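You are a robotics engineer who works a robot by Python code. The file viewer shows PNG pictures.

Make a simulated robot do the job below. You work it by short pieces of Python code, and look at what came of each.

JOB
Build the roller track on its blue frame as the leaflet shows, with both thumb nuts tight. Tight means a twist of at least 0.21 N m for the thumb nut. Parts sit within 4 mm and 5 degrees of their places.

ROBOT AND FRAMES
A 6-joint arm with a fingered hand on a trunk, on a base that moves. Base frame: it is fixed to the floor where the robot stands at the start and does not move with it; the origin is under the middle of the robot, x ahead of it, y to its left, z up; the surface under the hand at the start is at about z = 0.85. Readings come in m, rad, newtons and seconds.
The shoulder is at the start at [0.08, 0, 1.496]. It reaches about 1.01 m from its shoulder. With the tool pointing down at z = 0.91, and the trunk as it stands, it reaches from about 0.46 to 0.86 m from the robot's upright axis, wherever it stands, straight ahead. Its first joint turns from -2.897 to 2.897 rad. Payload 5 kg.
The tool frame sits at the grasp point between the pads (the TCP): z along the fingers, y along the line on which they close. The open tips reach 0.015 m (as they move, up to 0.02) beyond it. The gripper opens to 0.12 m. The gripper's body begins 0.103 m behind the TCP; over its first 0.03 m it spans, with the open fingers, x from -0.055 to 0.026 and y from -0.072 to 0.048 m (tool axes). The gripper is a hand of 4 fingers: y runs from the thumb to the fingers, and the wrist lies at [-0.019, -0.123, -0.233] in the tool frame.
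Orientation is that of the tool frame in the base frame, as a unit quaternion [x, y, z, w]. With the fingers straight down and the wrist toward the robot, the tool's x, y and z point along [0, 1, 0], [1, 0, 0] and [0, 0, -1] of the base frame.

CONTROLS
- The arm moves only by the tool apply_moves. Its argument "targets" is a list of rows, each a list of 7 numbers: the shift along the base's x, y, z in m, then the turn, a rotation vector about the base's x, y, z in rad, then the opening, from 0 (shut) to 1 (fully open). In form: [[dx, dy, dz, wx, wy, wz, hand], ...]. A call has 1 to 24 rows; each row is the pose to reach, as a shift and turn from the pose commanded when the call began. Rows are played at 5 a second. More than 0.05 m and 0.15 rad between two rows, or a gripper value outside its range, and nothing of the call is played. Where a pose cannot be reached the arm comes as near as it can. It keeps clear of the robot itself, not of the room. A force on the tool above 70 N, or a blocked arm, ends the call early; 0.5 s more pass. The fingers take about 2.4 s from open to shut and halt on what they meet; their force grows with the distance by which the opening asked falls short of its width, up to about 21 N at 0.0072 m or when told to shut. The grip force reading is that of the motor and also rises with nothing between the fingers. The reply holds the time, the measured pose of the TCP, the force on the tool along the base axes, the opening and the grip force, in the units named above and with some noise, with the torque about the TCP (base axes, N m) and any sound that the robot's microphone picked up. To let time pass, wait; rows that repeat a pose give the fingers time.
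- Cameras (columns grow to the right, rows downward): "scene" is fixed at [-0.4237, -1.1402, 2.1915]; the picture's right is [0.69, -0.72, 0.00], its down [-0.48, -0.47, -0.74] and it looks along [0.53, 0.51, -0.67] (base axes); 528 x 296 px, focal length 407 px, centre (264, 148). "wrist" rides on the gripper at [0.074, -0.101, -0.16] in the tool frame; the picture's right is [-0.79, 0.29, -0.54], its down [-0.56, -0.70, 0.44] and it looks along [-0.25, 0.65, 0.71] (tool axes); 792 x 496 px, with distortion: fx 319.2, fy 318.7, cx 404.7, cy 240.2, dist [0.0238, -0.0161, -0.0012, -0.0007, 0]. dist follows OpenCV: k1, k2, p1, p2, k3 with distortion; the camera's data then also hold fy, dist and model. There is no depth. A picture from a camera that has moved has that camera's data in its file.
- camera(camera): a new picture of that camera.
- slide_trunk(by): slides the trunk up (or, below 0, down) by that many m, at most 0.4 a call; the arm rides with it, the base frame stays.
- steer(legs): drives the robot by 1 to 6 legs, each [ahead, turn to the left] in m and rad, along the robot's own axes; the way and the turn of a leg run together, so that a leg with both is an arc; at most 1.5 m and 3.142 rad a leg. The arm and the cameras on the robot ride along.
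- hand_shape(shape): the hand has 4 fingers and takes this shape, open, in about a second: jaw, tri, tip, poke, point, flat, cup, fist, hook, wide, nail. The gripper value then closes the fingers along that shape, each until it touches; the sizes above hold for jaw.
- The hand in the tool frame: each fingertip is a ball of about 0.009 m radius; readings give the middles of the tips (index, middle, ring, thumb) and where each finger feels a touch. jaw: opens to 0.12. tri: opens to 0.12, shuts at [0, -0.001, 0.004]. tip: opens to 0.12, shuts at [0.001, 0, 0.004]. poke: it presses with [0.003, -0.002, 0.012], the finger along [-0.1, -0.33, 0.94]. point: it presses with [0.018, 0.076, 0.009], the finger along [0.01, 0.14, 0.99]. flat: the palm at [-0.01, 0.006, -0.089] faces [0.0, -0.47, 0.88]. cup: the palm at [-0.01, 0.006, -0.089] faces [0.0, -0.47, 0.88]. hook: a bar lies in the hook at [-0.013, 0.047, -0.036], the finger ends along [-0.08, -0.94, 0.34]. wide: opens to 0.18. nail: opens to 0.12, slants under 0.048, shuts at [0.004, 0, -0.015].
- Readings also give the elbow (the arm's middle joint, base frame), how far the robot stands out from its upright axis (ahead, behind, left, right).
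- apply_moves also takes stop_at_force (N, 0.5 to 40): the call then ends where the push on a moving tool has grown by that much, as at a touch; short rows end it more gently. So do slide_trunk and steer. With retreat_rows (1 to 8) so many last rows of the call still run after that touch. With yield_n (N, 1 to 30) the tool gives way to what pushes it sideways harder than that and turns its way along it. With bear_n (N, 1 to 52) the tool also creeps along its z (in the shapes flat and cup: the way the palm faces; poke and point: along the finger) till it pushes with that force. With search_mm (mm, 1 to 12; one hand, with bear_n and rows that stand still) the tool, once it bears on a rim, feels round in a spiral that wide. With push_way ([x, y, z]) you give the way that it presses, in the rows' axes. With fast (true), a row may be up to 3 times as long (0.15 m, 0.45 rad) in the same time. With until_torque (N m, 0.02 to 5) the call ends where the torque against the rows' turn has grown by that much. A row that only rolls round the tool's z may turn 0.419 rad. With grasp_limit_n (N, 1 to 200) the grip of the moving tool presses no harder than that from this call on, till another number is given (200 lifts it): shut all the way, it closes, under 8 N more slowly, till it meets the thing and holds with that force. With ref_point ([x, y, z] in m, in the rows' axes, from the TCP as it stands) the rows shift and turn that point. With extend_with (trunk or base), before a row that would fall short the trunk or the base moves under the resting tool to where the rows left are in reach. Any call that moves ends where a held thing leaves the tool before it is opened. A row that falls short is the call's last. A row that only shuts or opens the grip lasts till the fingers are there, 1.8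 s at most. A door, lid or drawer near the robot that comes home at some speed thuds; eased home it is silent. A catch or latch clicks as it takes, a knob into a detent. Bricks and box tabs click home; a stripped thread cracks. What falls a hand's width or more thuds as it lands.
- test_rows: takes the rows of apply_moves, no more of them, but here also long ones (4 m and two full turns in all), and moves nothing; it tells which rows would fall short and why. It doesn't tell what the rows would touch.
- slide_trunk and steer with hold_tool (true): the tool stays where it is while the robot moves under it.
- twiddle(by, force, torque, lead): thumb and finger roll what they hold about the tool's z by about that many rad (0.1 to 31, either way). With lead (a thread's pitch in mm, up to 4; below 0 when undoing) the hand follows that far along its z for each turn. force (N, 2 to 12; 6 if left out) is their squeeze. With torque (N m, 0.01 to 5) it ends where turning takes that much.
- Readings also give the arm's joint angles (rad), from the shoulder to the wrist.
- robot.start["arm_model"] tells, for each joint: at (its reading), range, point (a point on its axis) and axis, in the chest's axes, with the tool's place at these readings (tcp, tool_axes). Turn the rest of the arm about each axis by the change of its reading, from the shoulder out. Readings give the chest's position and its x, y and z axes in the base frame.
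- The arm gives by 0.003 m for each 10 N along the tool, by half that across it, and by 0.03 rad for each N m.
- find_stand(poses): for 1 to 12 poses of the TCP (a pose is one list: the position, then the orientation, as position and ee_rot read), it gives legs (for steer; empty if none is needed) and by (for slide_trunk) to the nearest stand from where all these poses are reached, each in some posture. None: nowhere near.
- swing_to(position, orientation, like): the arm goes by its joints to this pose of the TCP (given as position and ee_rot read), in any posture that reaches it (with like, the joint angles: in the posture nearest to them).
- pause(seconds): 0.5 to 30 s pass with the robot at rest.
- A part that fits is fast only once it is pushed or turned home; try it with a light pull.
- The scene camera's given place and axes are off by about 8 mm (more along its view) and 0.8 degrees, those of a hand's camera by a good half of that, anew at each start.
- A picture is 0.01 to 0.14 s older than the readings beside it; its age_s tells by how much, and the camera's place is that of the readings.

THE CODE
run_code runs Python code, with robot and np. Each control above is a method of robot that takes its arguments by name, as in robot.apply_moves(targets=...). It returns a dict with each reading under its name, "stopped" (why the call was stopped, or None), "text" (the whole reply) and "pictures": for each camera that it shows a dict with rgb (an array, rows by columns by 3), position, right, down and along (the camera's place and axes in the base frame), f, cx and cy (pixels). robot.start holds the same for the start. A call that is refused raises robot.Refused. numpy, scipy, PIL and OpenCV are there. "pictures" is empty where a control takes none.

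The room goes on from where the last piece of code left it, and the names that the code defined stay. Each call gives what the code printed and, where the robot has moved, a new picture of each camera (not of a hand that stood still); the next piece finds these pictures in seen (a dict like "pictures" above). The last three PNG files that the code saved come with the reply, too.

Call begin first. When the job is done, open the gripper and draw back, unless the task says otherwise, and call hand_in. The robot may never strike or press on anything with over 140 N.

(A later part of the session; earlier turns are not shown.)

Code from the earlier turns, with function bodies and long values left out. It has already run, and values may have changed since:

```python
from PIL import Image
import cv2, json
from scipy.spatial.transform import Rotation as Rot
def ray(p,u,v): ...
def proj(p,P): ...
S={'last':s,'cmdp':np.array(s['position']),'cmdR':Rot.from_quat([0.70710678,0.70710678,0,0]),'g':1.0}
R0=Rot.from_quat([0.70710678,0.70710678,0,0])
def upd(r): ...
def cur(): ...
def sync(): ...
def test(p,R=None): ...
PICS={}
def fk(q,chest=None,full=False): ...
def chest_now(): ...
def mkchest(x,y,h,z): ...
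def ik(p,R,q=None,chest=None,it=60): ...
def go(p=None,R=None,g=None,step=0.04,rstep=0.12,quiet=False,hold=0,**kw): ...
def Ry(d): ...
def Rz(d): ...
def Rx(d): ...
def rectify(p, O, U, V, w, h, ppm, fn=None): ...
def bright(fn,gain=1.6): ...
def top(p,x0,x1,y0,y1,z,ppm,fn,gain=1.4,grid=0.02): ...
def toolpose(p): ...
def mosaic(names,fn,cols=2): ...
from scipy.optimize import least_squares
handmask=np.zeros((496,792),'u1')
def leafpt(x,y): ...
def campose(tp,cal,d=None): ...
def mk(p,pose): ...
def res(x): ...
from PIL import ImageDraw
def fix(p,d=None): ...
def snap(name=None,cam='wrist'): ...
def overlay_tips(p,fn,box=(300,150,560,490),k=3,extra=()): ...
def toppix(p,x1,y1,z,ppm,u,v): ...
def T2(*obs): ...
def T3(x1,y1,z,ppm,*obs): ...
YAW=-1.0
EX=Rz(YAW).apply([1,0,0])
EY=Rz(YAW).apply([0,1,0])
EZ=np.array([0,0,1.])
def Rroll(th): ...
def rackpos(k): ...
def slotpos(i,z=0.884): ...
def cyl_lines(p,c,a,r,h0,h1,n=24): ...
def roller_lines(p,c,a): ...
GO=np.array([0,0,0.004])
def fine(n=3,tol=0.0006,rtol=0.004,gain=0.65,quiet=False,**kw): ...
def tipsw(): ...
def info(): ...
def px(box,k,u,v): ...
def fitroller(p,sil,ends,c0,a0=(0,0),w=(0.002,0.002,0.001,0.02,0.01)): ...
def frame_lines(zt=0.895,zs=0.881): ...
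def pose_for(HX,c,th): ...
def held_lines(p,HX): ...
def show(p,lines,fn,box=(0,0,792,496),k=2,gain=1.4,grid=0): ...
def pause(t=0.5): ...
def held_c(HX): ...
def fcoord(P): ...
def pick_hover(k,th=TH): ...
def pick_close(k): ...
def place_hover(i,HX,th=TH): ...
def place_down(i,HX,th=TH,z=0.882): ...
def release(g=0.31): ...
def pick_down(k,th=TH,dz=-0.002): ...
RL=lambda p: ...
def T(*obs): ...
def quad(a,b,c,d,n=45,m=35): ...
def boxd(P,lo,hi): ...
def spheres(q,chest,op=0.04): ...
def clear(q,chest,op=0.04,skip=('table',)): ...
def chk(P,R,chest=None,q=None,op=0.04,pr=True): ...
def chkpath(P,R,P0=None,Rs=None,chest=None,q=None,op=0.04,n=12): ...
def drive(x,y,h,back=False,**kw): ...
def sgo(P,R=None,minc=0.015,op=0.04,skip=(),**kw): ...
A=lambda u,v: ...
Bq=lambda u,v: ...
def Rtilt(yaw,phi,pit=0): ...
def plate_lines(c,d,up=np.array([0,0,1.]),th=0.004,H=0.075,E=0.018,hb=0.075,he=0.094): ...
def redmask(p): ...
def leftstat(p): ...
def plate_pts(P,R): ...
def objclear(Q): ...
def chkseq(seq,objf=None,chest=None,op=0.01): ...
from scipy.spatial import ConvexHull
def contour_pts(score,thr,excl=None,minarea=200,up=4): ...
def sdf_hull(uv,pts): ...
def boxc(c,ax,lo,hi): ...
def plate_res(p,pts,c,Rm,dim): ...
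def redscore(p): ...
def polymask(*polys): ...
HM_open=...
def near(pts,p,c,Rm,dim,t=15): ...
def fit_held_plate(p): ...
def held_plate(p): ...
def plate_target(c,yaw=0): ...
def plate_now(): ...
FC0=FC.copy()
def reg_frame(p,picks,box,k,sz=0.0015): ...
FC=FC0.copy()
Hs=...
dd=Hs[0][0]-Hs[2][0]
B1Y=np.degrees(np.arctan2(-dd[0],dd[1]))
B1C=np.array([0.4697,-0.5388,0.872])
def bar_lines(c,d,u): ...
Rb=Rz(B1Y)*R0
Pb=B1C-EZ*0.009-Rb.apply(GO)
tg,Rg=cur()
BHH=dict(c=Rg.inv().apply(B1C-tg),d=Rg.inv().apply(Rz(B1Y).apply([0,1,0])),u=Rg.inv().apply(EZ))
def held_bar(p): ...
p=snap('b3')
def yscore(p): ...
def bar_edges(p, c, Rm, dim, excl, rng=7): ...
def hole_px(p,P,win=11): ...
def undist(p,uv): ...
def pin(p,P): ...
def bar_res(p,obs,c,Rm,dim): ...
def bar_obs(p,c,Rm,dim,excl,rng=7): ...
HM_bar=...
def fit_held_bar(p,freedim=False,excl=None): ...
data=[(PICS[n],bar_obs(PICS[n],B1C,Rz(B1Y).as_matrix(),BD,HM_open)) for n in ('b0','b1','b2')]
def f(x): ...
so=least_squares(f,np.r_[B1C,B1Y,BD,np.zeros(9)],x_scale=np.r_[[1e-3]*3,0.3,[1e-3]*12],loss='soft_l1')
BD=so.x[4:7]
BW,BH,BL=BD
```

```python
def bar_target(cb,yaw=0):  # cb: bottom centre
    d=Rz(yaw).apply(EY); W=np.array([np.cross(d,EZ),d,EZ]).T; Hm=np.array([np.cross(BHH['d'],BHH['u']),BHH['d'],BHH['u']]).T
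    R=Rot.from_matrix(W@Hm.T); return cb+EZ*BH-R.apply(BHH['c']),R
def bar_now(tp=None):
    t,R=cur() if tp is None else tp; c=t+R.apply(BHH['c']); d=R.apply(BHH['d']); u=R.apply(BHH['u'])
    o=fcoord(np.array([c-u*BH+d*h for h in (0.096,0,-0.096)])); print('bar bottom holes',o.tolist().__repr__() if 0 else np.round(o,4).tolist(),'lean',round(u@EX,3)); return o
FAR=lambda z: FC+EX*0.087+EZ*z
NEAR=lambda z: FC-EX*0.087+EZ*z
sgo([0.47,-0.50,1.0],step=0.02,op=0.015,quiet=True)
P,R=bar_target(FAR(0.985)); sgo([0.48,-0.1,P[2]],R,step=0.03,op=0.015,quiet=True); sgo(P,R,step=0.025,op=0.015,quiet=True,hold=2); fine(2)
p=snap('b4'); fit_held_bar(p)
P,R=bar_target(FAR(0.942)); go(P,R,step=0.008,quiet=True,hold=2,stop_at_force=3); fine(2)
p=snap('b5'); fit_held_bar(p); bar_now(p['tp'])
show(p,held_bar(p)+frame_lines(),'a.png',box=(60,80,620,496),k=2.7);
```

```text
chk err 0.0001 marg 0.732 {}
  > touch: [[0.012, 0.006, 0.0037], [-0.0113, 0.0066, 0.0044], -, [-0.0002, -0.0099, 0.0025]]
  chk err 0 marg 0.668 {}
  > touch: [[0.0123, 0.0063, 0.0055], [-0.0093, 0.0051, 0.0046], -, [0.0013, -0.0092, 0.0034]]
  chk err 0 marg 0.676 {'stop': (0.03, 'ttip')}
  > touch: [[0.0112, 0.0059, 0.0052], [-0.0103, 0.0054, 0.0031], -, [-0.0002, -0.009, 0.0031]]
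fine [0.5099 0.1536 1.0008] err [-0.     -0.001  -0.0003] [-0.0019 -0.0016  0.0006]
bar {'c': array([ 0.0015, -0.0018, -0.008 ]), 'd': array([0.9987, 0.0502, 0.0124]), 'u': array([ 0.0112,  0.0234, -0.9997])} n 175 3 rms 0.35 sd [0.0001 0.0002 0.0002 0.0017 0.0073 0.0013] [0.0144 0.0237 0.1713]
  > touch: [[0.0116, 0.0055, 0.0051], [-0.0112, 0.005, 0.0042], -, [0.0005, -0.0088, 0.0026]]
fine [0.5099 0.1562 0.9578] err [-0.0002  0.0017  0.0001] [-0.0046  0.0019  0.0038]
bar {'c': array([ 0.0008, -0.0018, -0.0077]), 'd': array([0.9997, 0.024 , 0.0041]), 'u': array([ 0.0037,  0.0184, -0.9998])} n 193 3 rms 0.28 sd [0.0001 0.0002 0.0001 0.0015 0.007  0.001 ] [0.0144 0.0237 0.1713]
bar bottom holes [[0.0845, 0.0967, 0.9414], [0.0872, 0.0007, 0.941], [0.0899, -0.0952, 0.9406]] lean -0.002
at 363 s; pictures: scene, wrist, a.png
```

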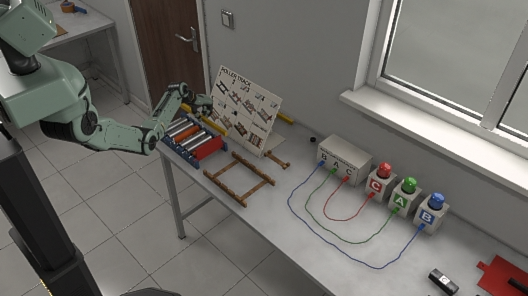

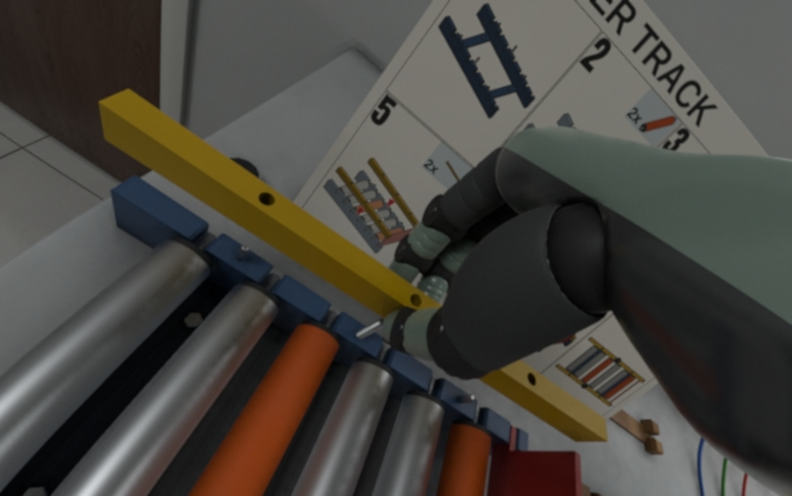

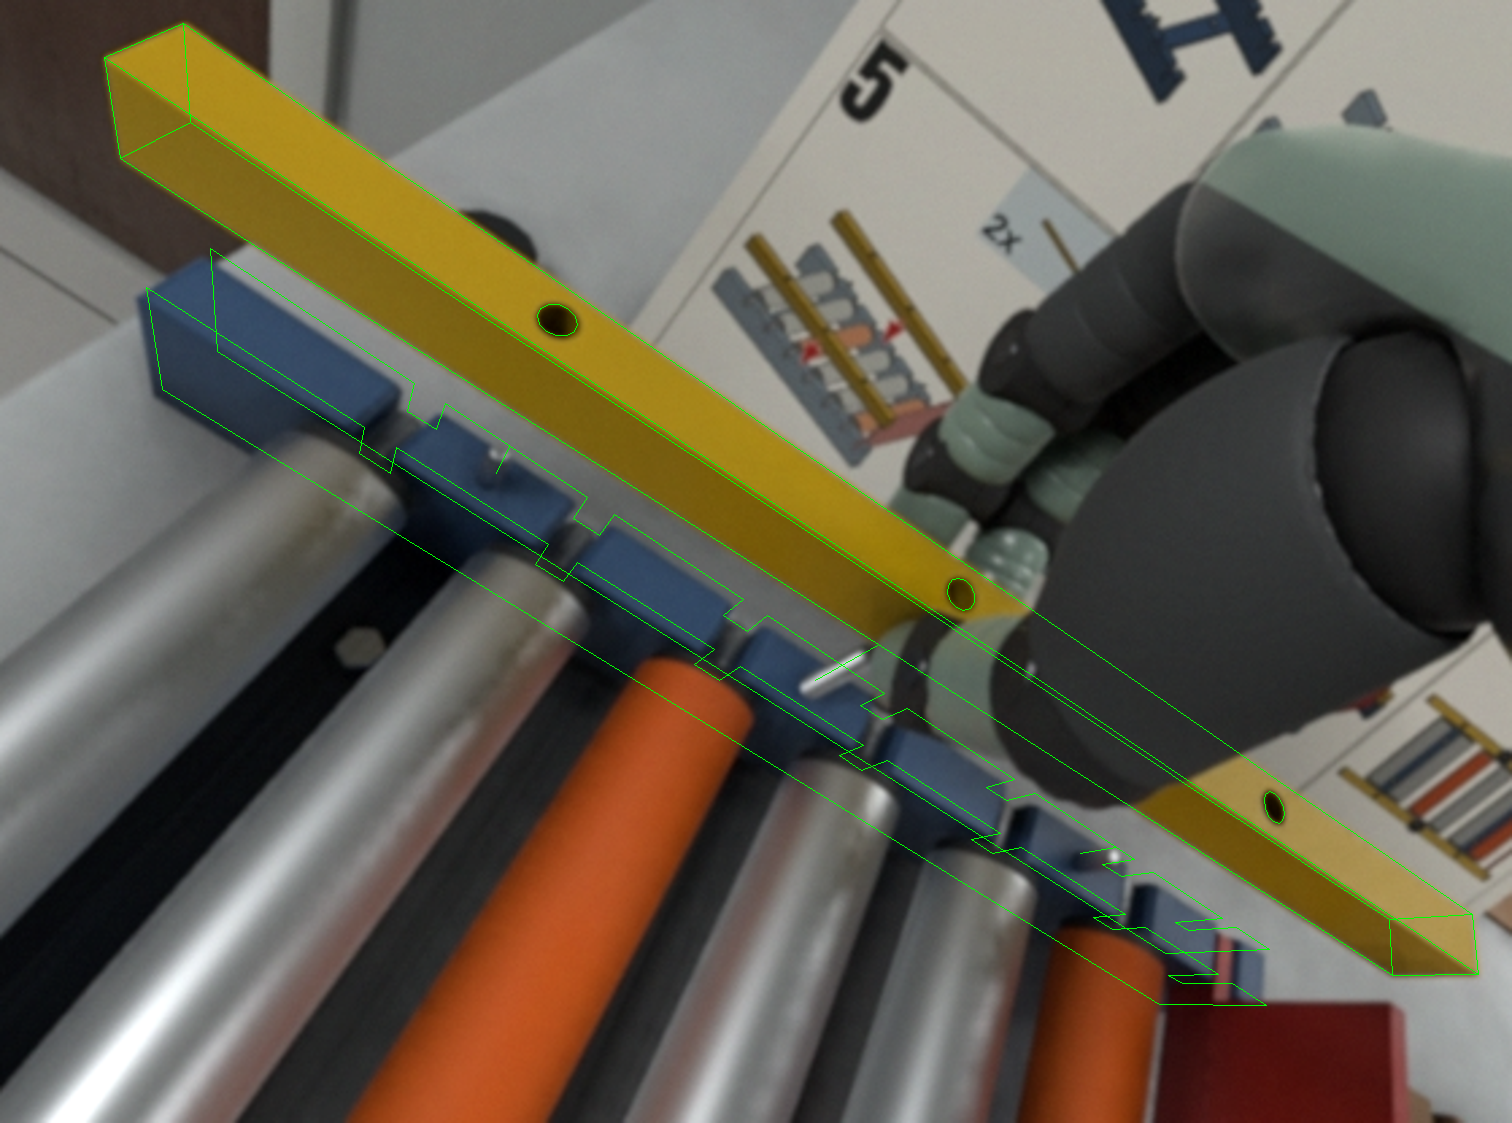

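```python
from scipy.ndimage import map_coordinates as mc
def hullmask(p,pts,m):
    c=pts-p['position']; dep=c@p['along']
    if (dep<0.01).any(): return
    uv=pin(p,pts)+[p['cx'],p['cy']]; ok=np.linalg.norm(uv-[400,240],axis=1)<520
    if ok.any(): uv[ok]=proj(p,pts[ok])
    cv2.fillConvexPoly(m,cv2.convexHull(np.clip(uv,-3000,3000).astype('i4')),1)
def occl(p,rollers=True,plate=True,bars=(),hand=None):
    m=(HM_open if hand is None else hand).copy()
    if rollers:
        for i in range(1,7): hullmask(p,np.vstack(cyl_lines(p,slotpos(i,0.886),EX,0.0175,-0.079,0.079)),m)
    if plate: hullmask(p,boxc(FC-EY*0.157+EZ*0.877,(EX,EY,EZ),(-0.076,-0.005,0),(0.076,0.005,0.077)),m)
    for c,Rm in bars: hullmask(p,boxc(c,Rm.T,(-BW/2,-BL,-BH),(BW/2,BL,0)),m)
    return cv2.dilate(m,np.ones((7,7),'u1'))
FD=np.array([0.087,0.008,0.174,0.895,0.85]) # half spacing, half width, half length, top, bottom
def rail_uv(p,x,FD,sg,fn=pin):
    Rr=Rz(YAW+np.degrees(x[3])).as_matrix(); return fn(p,boxc(FC0+x[:3]+Rr[:,0]*sg*FD[0],Rr.T,(-FD[1],-FD[2],FD[4]),(FD[1],FD[2],FD[3])))
def frame_edges(p,x,FD,excl,rng=6):
    a=p['rgb'].astype('f4'); Bs=cv2.GaussianBlur((a[...,2]-a[...,0]),(0,0),0.6); G=cv2.GaussianBlur(a[...,0],(0,0),0.6); Rr=Rz(YAW+np.degrees(x[3])); out={}
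    for sg in (-1,1):
        hull=rail_uv(p,x,FD,sg); pts=[]; E=[]
        for dx in (-1,1):
            for y in np.arange(-0.17,0.171,0.004):
                if min(abs(y-s_) for s_ in (0.12,0.072,0.024,-0.024,-0.072,-0.12,-0.157))>0.011 and min(abs(y-s_) for s_ in (0,0.096,-0.096))>0.006: E.append(((sg*FD[0]+dx*FD[1],y,FD[3]),(0,1,0)))
                if abs(abs(y)-0.096)>0.02: E.append(((sg*FD[0]+dx*FD[1],y,FD[4]),(0,1,0)))
            for e in (-1,1):
                for z in np.arange(FD[4]+0.006,FD[3]-0.004,0.002): E.append(((sg*FD[0]+dx*FD[1],e*FD[2],z),(0,0,1)))
        for e in (-1,1):
            for z in FD[3:5]:
                for t in np.linspace(-0.005,0.005,8): E.append(((sg*FD[0]+t,e*FD[2],z),(1,0,0)))
        W=FC0+x[:3]+Rr.apply([e[0] for e in E]); D=Rr.apply([e[1] for e in E]); rel=W-p['position']; ok=(np.linalg.norm(rel,axis=1)/np.maximum(rel@p['along'],1e-6)<1.9)&(np.abs(sdf_hull(hull,pin(p,W)))<0.2)
        if not ok.any(): continue
        uv=proj(p,W[ok]); tv=proj(p,W[ok]+D[ok]*0.002)-uv; tv/=np.linalg.norm(tv,axis=1)[:,None]; ss=np.arange(-rng,rng+.01,0.25)
        for q,t in zip(uv,tv):
            n=np.array([t[1],-t[0]])
            if not(8<q[0]<783 and 8<q[1]<487) or excl[int(q[1]),int(q[0])]: continue
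            if np.diff(sdf_hull(hull,undist(p,[q-n,q+n])))[0]<0: n=-n
            co=[q[1]+ss*n[1],q[0]+ss*n[0]]; pr=mc(G,co,order=1); pb=mc(Bs,co,order=1); g=np.gradient(pr); j=g.argmax()
            if g[j]<1.5 or j<6 or j>len(ss)-7 or pb[max(j-9,0)]<10 or pb[min(j+10,len(ss)-1)]>9: continue
            w=np.clip(g[j-4:j+5]-0.5*g[j],0,None); pts.append(q+n*(ss[j-4:j+5]@w/w.sum()))
        if pts: out[sg]=np.array(pts)
    return out
def frame_res(p,E,x,FD):
    return np.concatenate([sdf_hull(rail_uv(p,x,FD,sg),e)/0.4/np.sqrt(max(1,len(e)/25)) for sg,e in E.items()])
ns=['f0','f1','c0','c1','c2','c3','c4','c5']
data=[(PICS[n],{k:undist(PICS[n],v) for k,v in frame_edges(PICS[n],np.zeros(4),FD,cv2.dilate(handmask,np.ones((5,5),'u1'))).items()}) for n in ns]
print([{k:len(v) for k,v in e.items()} for p_,e in data])
def f(x):
    fd=np.r_[x[4:8],x[8]]; return np.concatenate([frame_res(p_,e,np.r_[x[:2]+x[9+3*i:11+3*i],x[11+3*i],x[3]],fd) for i,(p_,e) in enumerate(data)]+[x[9:]/0.0005,[x[2]/0.001]])
so=least_squares(f,np.r_[np.zeros(4),FD,np.zeros(24)],x_scale=1e-3,loss='soft_l1'); print(so.x[:9],np.std(so.fun))
FD=so.x[4:9]
p=PICS['b5']; show(p,[],'a.png',box=(200,210,500,430),k=5,gain=2,grid=10);
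```

```text
[{-1: 55, 1: 118}, {-1: 107, 1: 113}, {-1: 82, 1: 90}, {-1: 48, 1: 111}, {-1: 87, 1: 104}, {-1: 72, 1: 122}, {-1: 57, 1: 130}, {-1: 109, 1: 96}]
[-0.0002 -0.0008 -0.     -0.0011  0.0863  0.008   0.1746  0.8946  0.8496] 0.603487398620873
at 363 s; pictures: a.png
```

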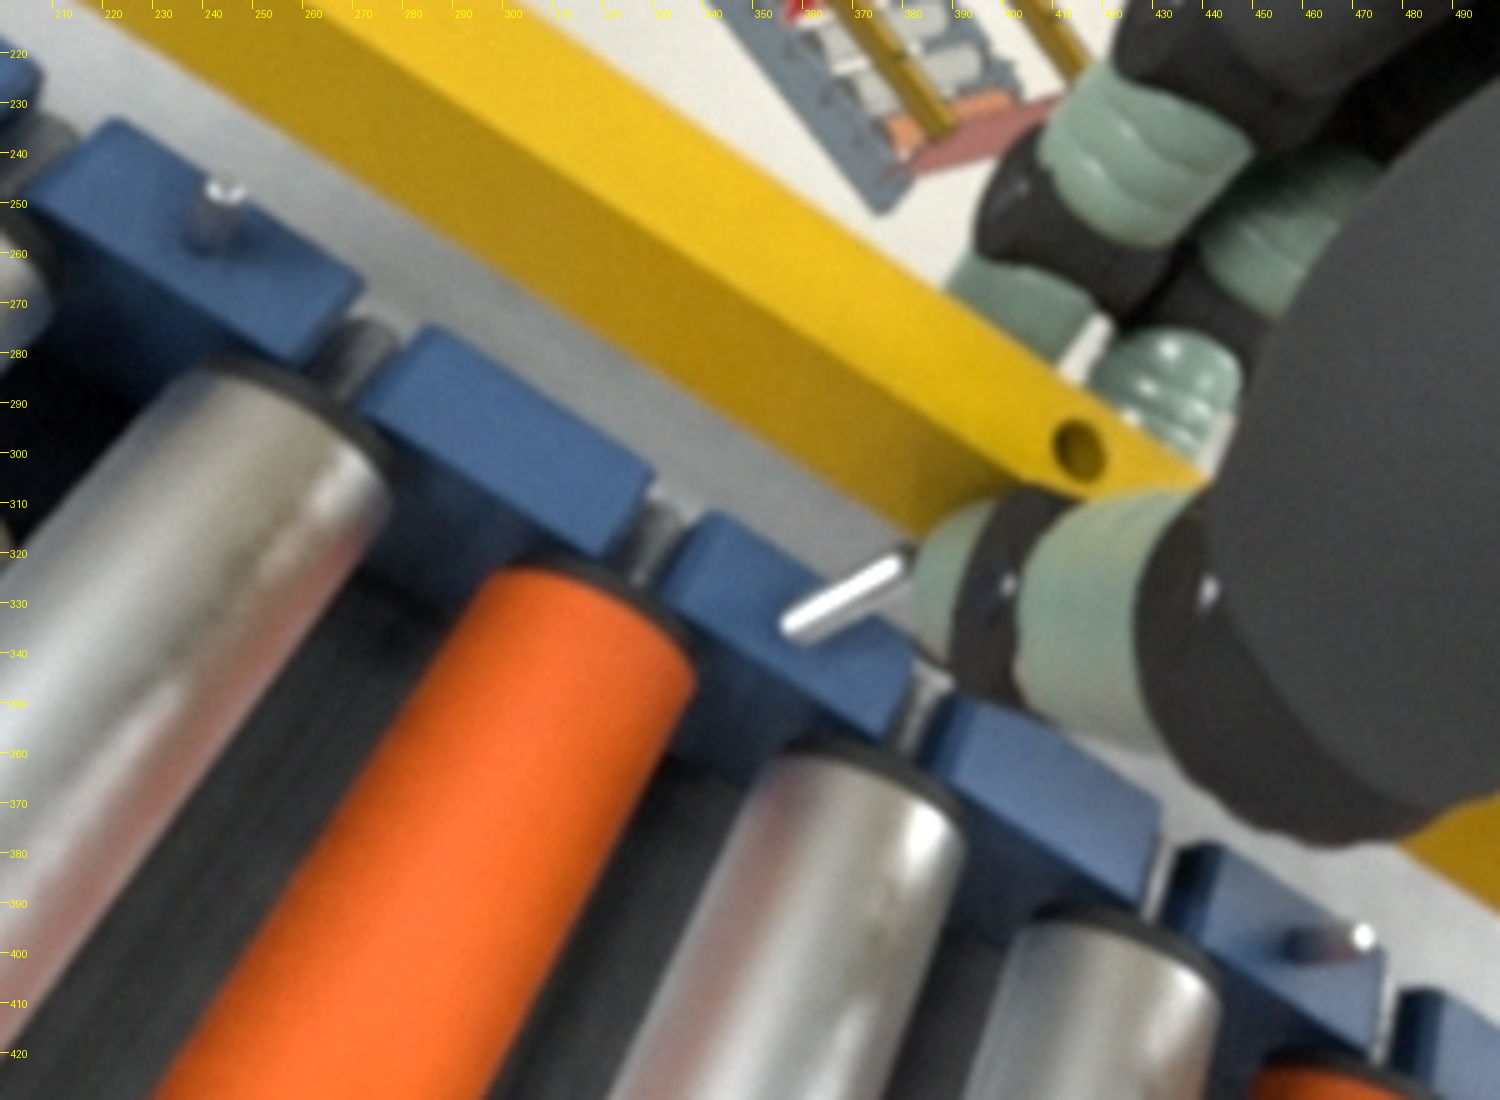

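```python
FC0=FC0+np.array([-0.0002,-0.0008,0]); FC=FC0.copy(); HS=0.0864; FD[0]=HS
FAR=lambda z: FC+EX*HS+EZ*z
NEAR=lambda z: FC-EX*HS+EZ*z
def heldbar_pose(p):
    t,Rt=p['tp']; d=Rt.apply(BHH['d']);u=Rt.apply(BHH['u']); return t+Rt.apply(BHH['c']),np.array([np.cross(d,u),d,u]).T
def reg2(p,excl,picks=(),box=None,k=None,x0=None):
    x=np.zeros(4) if x0 is None else x0
    for it in range(2):
        E0=frame_edges(p,x,FD,excl,8 if it==0 else 4); E={a:undist(p,v) for a,v in E0.items()}
        def f(x):
            r=[frame_res(p,E,x,FD),x/np.array([0.003,0.003,0.001,0.005])]
            if picks: r.append(((proj(p,FC0+x[:3]+Rz(YAW+np.degrees(x[3])).apply([b for a,b in picks]))-[px(box,k,*a) for a,b in picks])/0.7).ravel())
            return np.concatenate(r)
        so=least_squares(f,x,x_scale=1e-3,loss='soft_l1'); x=so.x
    print('frame',x,'sd',np.sqrt(np.diag(np.linalg.inv(so.jac.T@so.jac))),{a:len(v) for a,v in E.items()},'rms',round(np.std(so.fun),2)); return x,E0
def rel_bar(p,x):
    c,Rm=heldbar_pose(p); Rr=Rz(YAW+np.degrees(x[3]))
    o=Rr.inv().apply(np.array([c-Rm[:,2]*BH+Rm[:,1]*h for h in (0.096,0,-0.096)])-FC0-x[:3]); print('rel holes',np.round(o,4).tolist(),'lean',round(Rm[:,2]@EX,3)); return o
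ex=occl(p,bars=[heldbar_pose(p)],hand=HM_bar)
x,E0=reg2(p,ex); rel_bar(p,x)
x,E0=reg2(p,ex,[((803,628),(HS,0,0.8946)),((208,238),(HS,0.096,0.8946)),((1305,948),(HS,-0.096,0.8946))],(200,210),5); o=rel_bar(p,x)
FC=FC0+x[:3]
im=show(p,frame_lines(),None,box=(60,80,620,496),k=2.7); d=ImageDraw.Draw(im)
for v in E0.values():
    for q in v: a,b=(q-[60,80]+.5)*2.7; d.ellipse([a-2,b-2,a+2,b+2],fill=(255,0,0))
im.save('a.png')
```

```text
frame [-0.0014  0.0013 -0.0004 -0.    ] sd [0.0002 0.0002 0.0003 0.0008] {1: 55} rms 0.38
rel holes [[0.0861, 0.0962, 0.9418], [0.0888, 0.0002, 0.9414], [0.0915, -0.0957, 0.941]] lean -0.002
frame [-0.0016  0.0011  0.     -0.0001] sd [0.0002 0.0002 0.0004 0.0008] {1: 54} rms 0.58
rel holes [[0.0863, 0.0965, 0.9414], [0.089, 0.0005, 0.941], [0.0917, -0.0955, 0.9406]] lean -0.002
at 363 s; pictures: a.png
```

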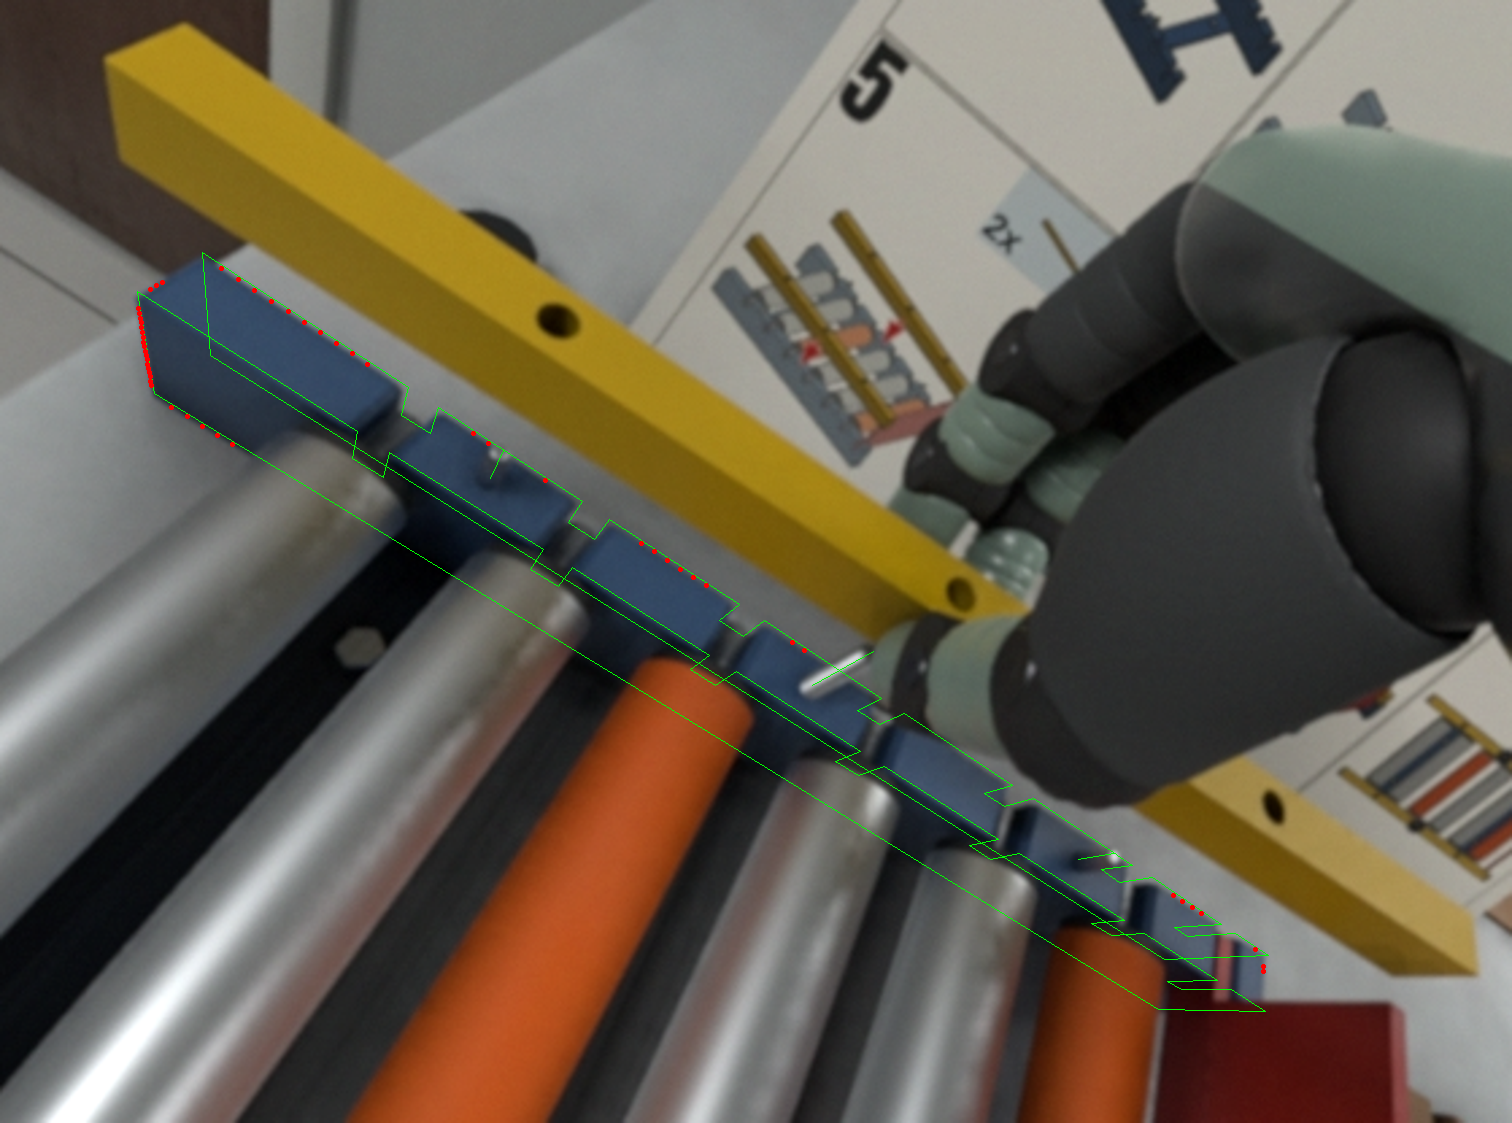

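```python
import io,contextlib
def measure_bar(others=()):
    p=snap('bm')
    with contextlib.redirect_stdout(io.StringIO()): fit_held_bar(p,excl=HM_bar if not others else (occl(p,False,False,others,HM_bar)))
    x,E0=reg2(p,occl(p,bars=[heldbar_pose(p),*others],hand=HM_bar)); o=rel_bar(p,x); return p,x,o
def nudge(d,w=(0,0,0),n=3,**kw):
    r=upd(robot.apply_moves(targets=[[*map(float,d),*map(float,w),S['g']]]*n,**kw)); sync(); return r
def servo_bar(sg,z,n=4,tol=0.0004,others=(),gain=0.8):
    for i in range(n+1):
        p,x,o=measure_bar(others); c,Rm=heldbar_pose(p)
        e=np.array([sg*HS,0,z])-o[1]; dd=(o[0]-o[2])/0.192; w=np.array([-dd[2],-(Rm[:,2]@EX),dd[0]])
        if (np.linalg.norm(e[:2])<tol and abs(e[2])<0.002 and np.abs(w[[0,2]]).max()<0.008) or i==n: break
        ew=Rz(YAW).apply(e); ww=Rz(YAW).apply(w)*0.9
        arm=(c-Rm[:,2]*BH)-p['tp'][0]; g_=np.array([gain,gain,1.0])
        nudge(ew*g_-np.cross(ww,arm),ww,stop_at_force=3)
    return p,x,o
p,x,o=servo_bar(1,0.933,n=5)
```

```text
frame [-0.0014  0.0013 -0.0004  0.    ] sd [0.0002 0.0002 0.0002 0.0008] {1: 55} rms 0.4
rel holes [[0.0861, 0.0962, 0.9418], [0.0888, 0.0002, 0.9414], [0.0915, -0.0957, 0.941]] lean -0.002
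frame [-0.0006  0.0006 -0.     -0.0014] sd [0.0002 0.0002 0.0002 0.0008] {1: 53} rms 0.38
rel holes [[0.0874, 0.0961, 0.9335], [0.0875, 0.0001, 0.9332], [0.0877, -0.0959, 0.9328]] lean -0.0
frame [-0.0017  0.001  -0.0007 -0.0004] sd [0.0002 0.0002 0.0002 0.0008] {1: 52} rms 0.36
rel holes [[0.0865, 0.0961, 0.933], [0.0866, 0.0001, 0.9326], [0.0868, -0.0959, 0.9321]] lean -0.0
at 365 s; pictures: scene, wrist
```

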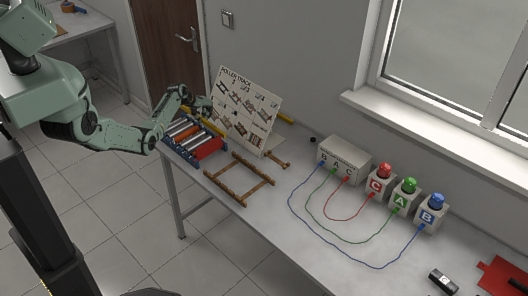

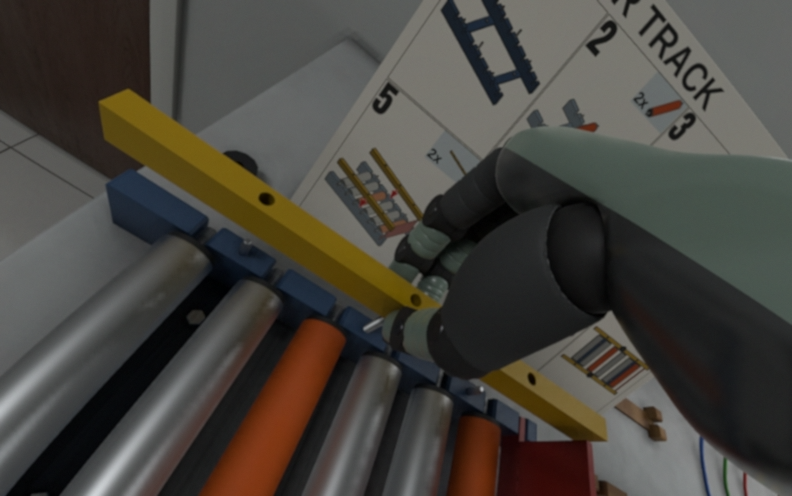

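```python
go(S['cmdp']-EZ*0.016,step=0.002,stop_at_force=3.5); r=pause(0.6); sync(); print(r['mean force'],r['moment'])
p,x,o=measure_bar()
```

```text
t 367.9 pos [0.5087, 0.1549, 0.9334] rot [0.705, 0.71, 0.01, 0.004] F [-0.3, 1.2, -0.7] M [-0.02, -0.01, -0.01] w 0.0088 gf 17.4 stop None
  > touch: [[0.0113, 0.006, 0.0049], [-0.0111, 0.0046, 0.0031], -, [-0.0006, -0.0099, 0.0036]]
[0.02, 2.29, -0.79] [-0.01, -0.01, 0.0]
frame [-0.001   0.0007 -0.      0.0005] sd [0.0009 0.0007 0.001  0.0048] {1: 22} rms 1.19
rel holes [[0.0865, 0.0947, 0.9173], [0.0857, -0.0013, 0.9169], [0.0849, -0.0973, 0.9166]] lean 0.023
at 368 s; pictures: scene, wrist
```

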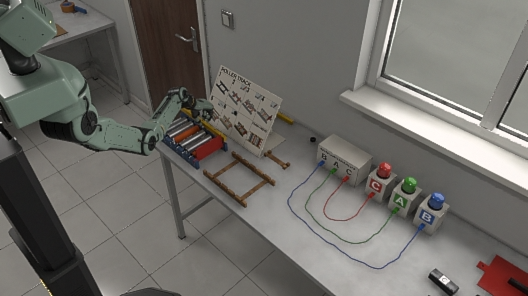

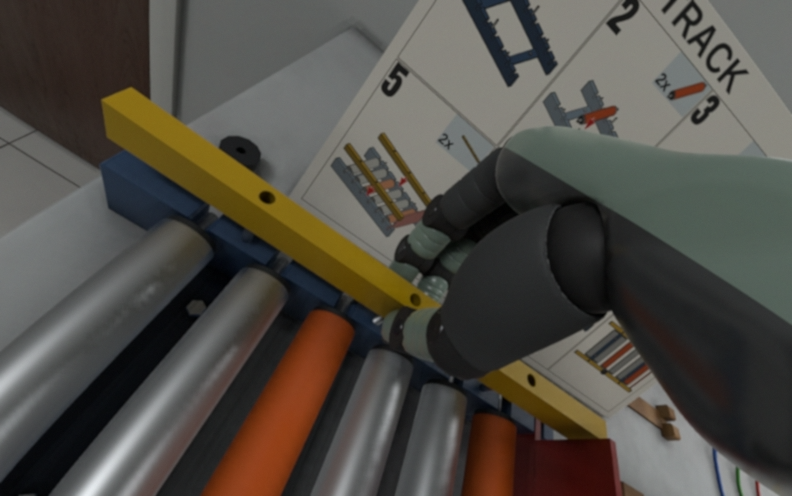

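```python
go(S['cmdp']+EY*0.0006-EZ*0.026,step=0.002,stop_at_force=6); r=pause(0.6); sync(); print(r['mean force'],r['moment'])
p=snap('b6'); fit_held_bar(p); bar_now(p['tp']); show(p,frame_lines(),'a.png',box=(60,80,620,496),k=2.7);
```

```text
STOP stopped in row 14: the force on the tool changed by as much as was asked; the commanded pose now lies on the row's line, as far along as the tool got []
t 371.9 pos [0.5073, 0.1551, 0.912] rot [0.705, 0.71, 0.01, 0.004] F [0.6, 0.4, 1.7] M [-0.02, 0.0, 0.03] w 0.0089 gf 17.9 stop stopped in row 14: the force on the tool changed by as much as was asked; the commanded pose now lies on the row's line, as far along as the tool got
  > touch: [[0.0109, 0.0052, 0.0055], [-0.011, 0.0053, 0.0042], -, [-0.0006, -0.0081, 0.0026]]
[0.06, -0.05, 0.8] [0.0, 0.01, 0.03]
bar {'c': array([-0.0008, -0.0016, -0.0077]), 'd': array([ 0.9998,  0.0194, -0.0055]), 'u': array([-0.0059,  0.0206, -0.9998])} n 188 3 rms 0.97 sd [0.0002 0.0005 0.0002 0.0035 0.0086 0.0024] [0.0144 0.0237 0.1713]
bar bottom holes [[0.0869, 0.0919, 0.8975], [0.0873, -0.0041, 0.8963], [0.0876, -0.1001, 0.8952]] lean 0.002
at 372 s; pictures: scene, wrist, a.png
```

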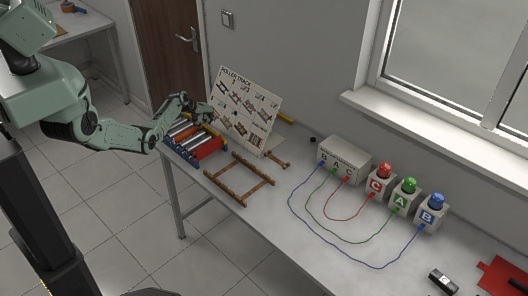

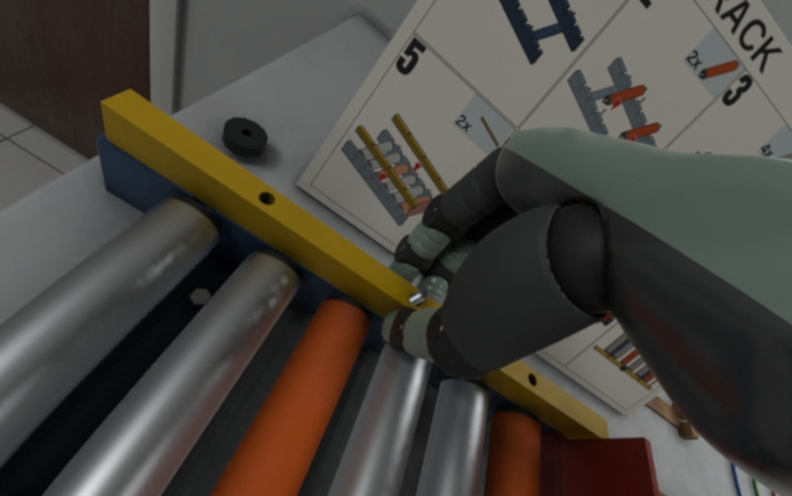

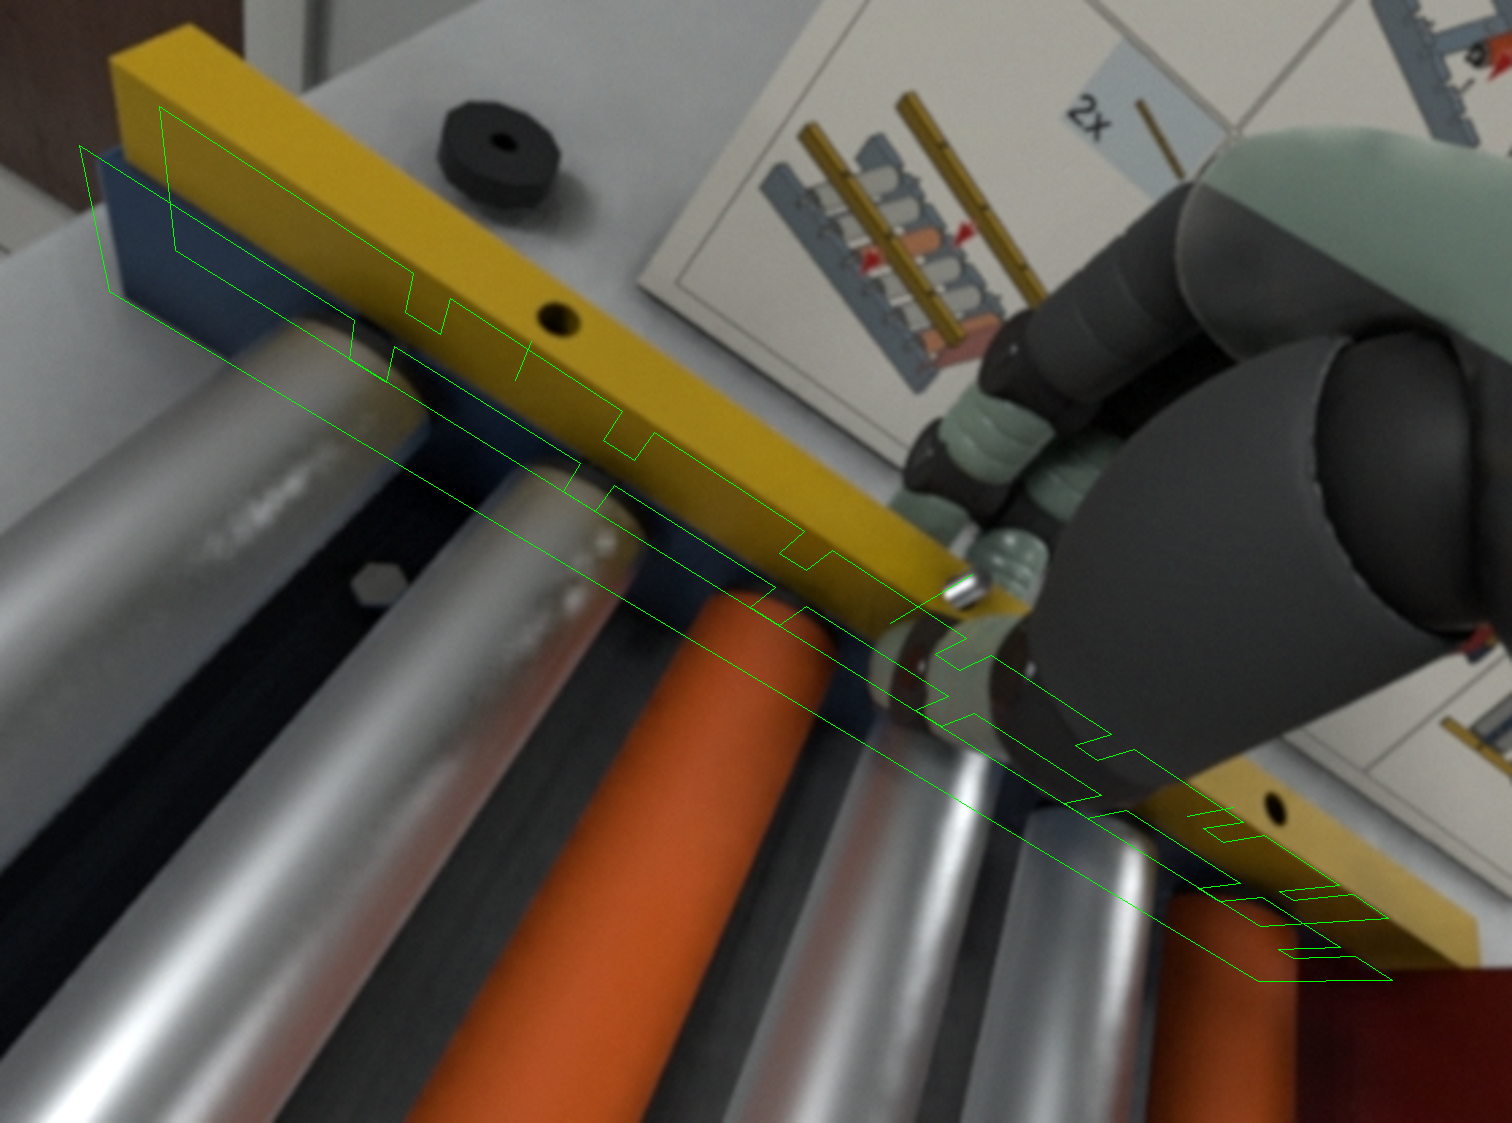

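```python
go(g=0.22,hold=2,quiet=True); go(S['cmdp']+EZ*0.04,step=0.008,quiet=True,stop_at_force=4); FC=FC0.copy()
go([0.45,0.08,1.01],R0,hold=4,quiet=True); p=snap('b7')
show(p,bar_lines(FAR(0.8946+BH),EY,EZ),'a.png',box=(60,40,560,400),k=3)
def on_toolx(p,u,v,X):
    t,Rt=p['tp'];o,d=ray(p,u,v);o=Rt.inv().apply(o-t);d=Rt.inv().apply(d);return o+d*(X-o[0])/d[0]
for n,pp_ in (('pl0',[(408,235),(435,200),(515,175)]),('b3',[(402,250),(432,210)])):
    for uv in pp_: print(n,uv,on_toolx(PICS[n],*uv,0.02))
def top2(names,x0,x1,y0,y1,z,ppm,fn,gain=1.8):
    ims=[top(PICS[n],x0,x1,y0,y1,z,ppm,None,gain,0.01 if ppm>3500 else 0.02) for n in names]
    Image.fromarray(np.vstack([np.array(i) for i in ims])).save(fn)
top2(['pl0','pl5','v3','v2'],0.83,0.95,-0.34,0.26,0.85,2500,'b.png',2.0)
B2C=np.array([0.8785,0.060,0.8733])
data=[(PICS[n],bar_obs(PICS[n],B2C,np.eye(3),BD,HM_open)) for n in ('v2','pl0','pl1','pl2')]
def f(x): return np.concatenate([bar_res(p,o,x[:3]+x[4+3*i:7+3*i],Rz(x[3]).as_matrix(),BD) for i,(p,o) in enumerate(data)]+[x[4:]/0.001,[(x[2]-0.8733)/0.001]])
so=least_squares(f,np.r_[B2C,0,np.zeros(12)],x_scale=np.r_[[1e-3]*3,0.3,[1e-3]*12],loss='soft_l1'); print(so.x,np.std(so.fun)); B2C=so.x[:3];B2Y=so.x[3]
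```

```text
pl0 (408, 235) [ 0.02    0.0357 -0.0082]
pl0 (435, 200) [ 0.02    0.053  -0.0298]
pl0 (515, 175) [ 0.02    0.013  -0.0953]
b3 (402, 250) [ 0.02    0.0226 -0.0083]
b3 (432, 210) [ 0.02    0.0427 -0.0306]
[ 0.8784  0.0583  0.8725 -0.1022  0.0002  0.0006  0.0007  0.0001 -0.0002 -0.0003 -0.0004 -0.0005 -0.0002  0.0001  0.0002 -0.001 ] 0.5102415423542512
at 378 s; pictures: scene, wrist, a.png, b.png
```

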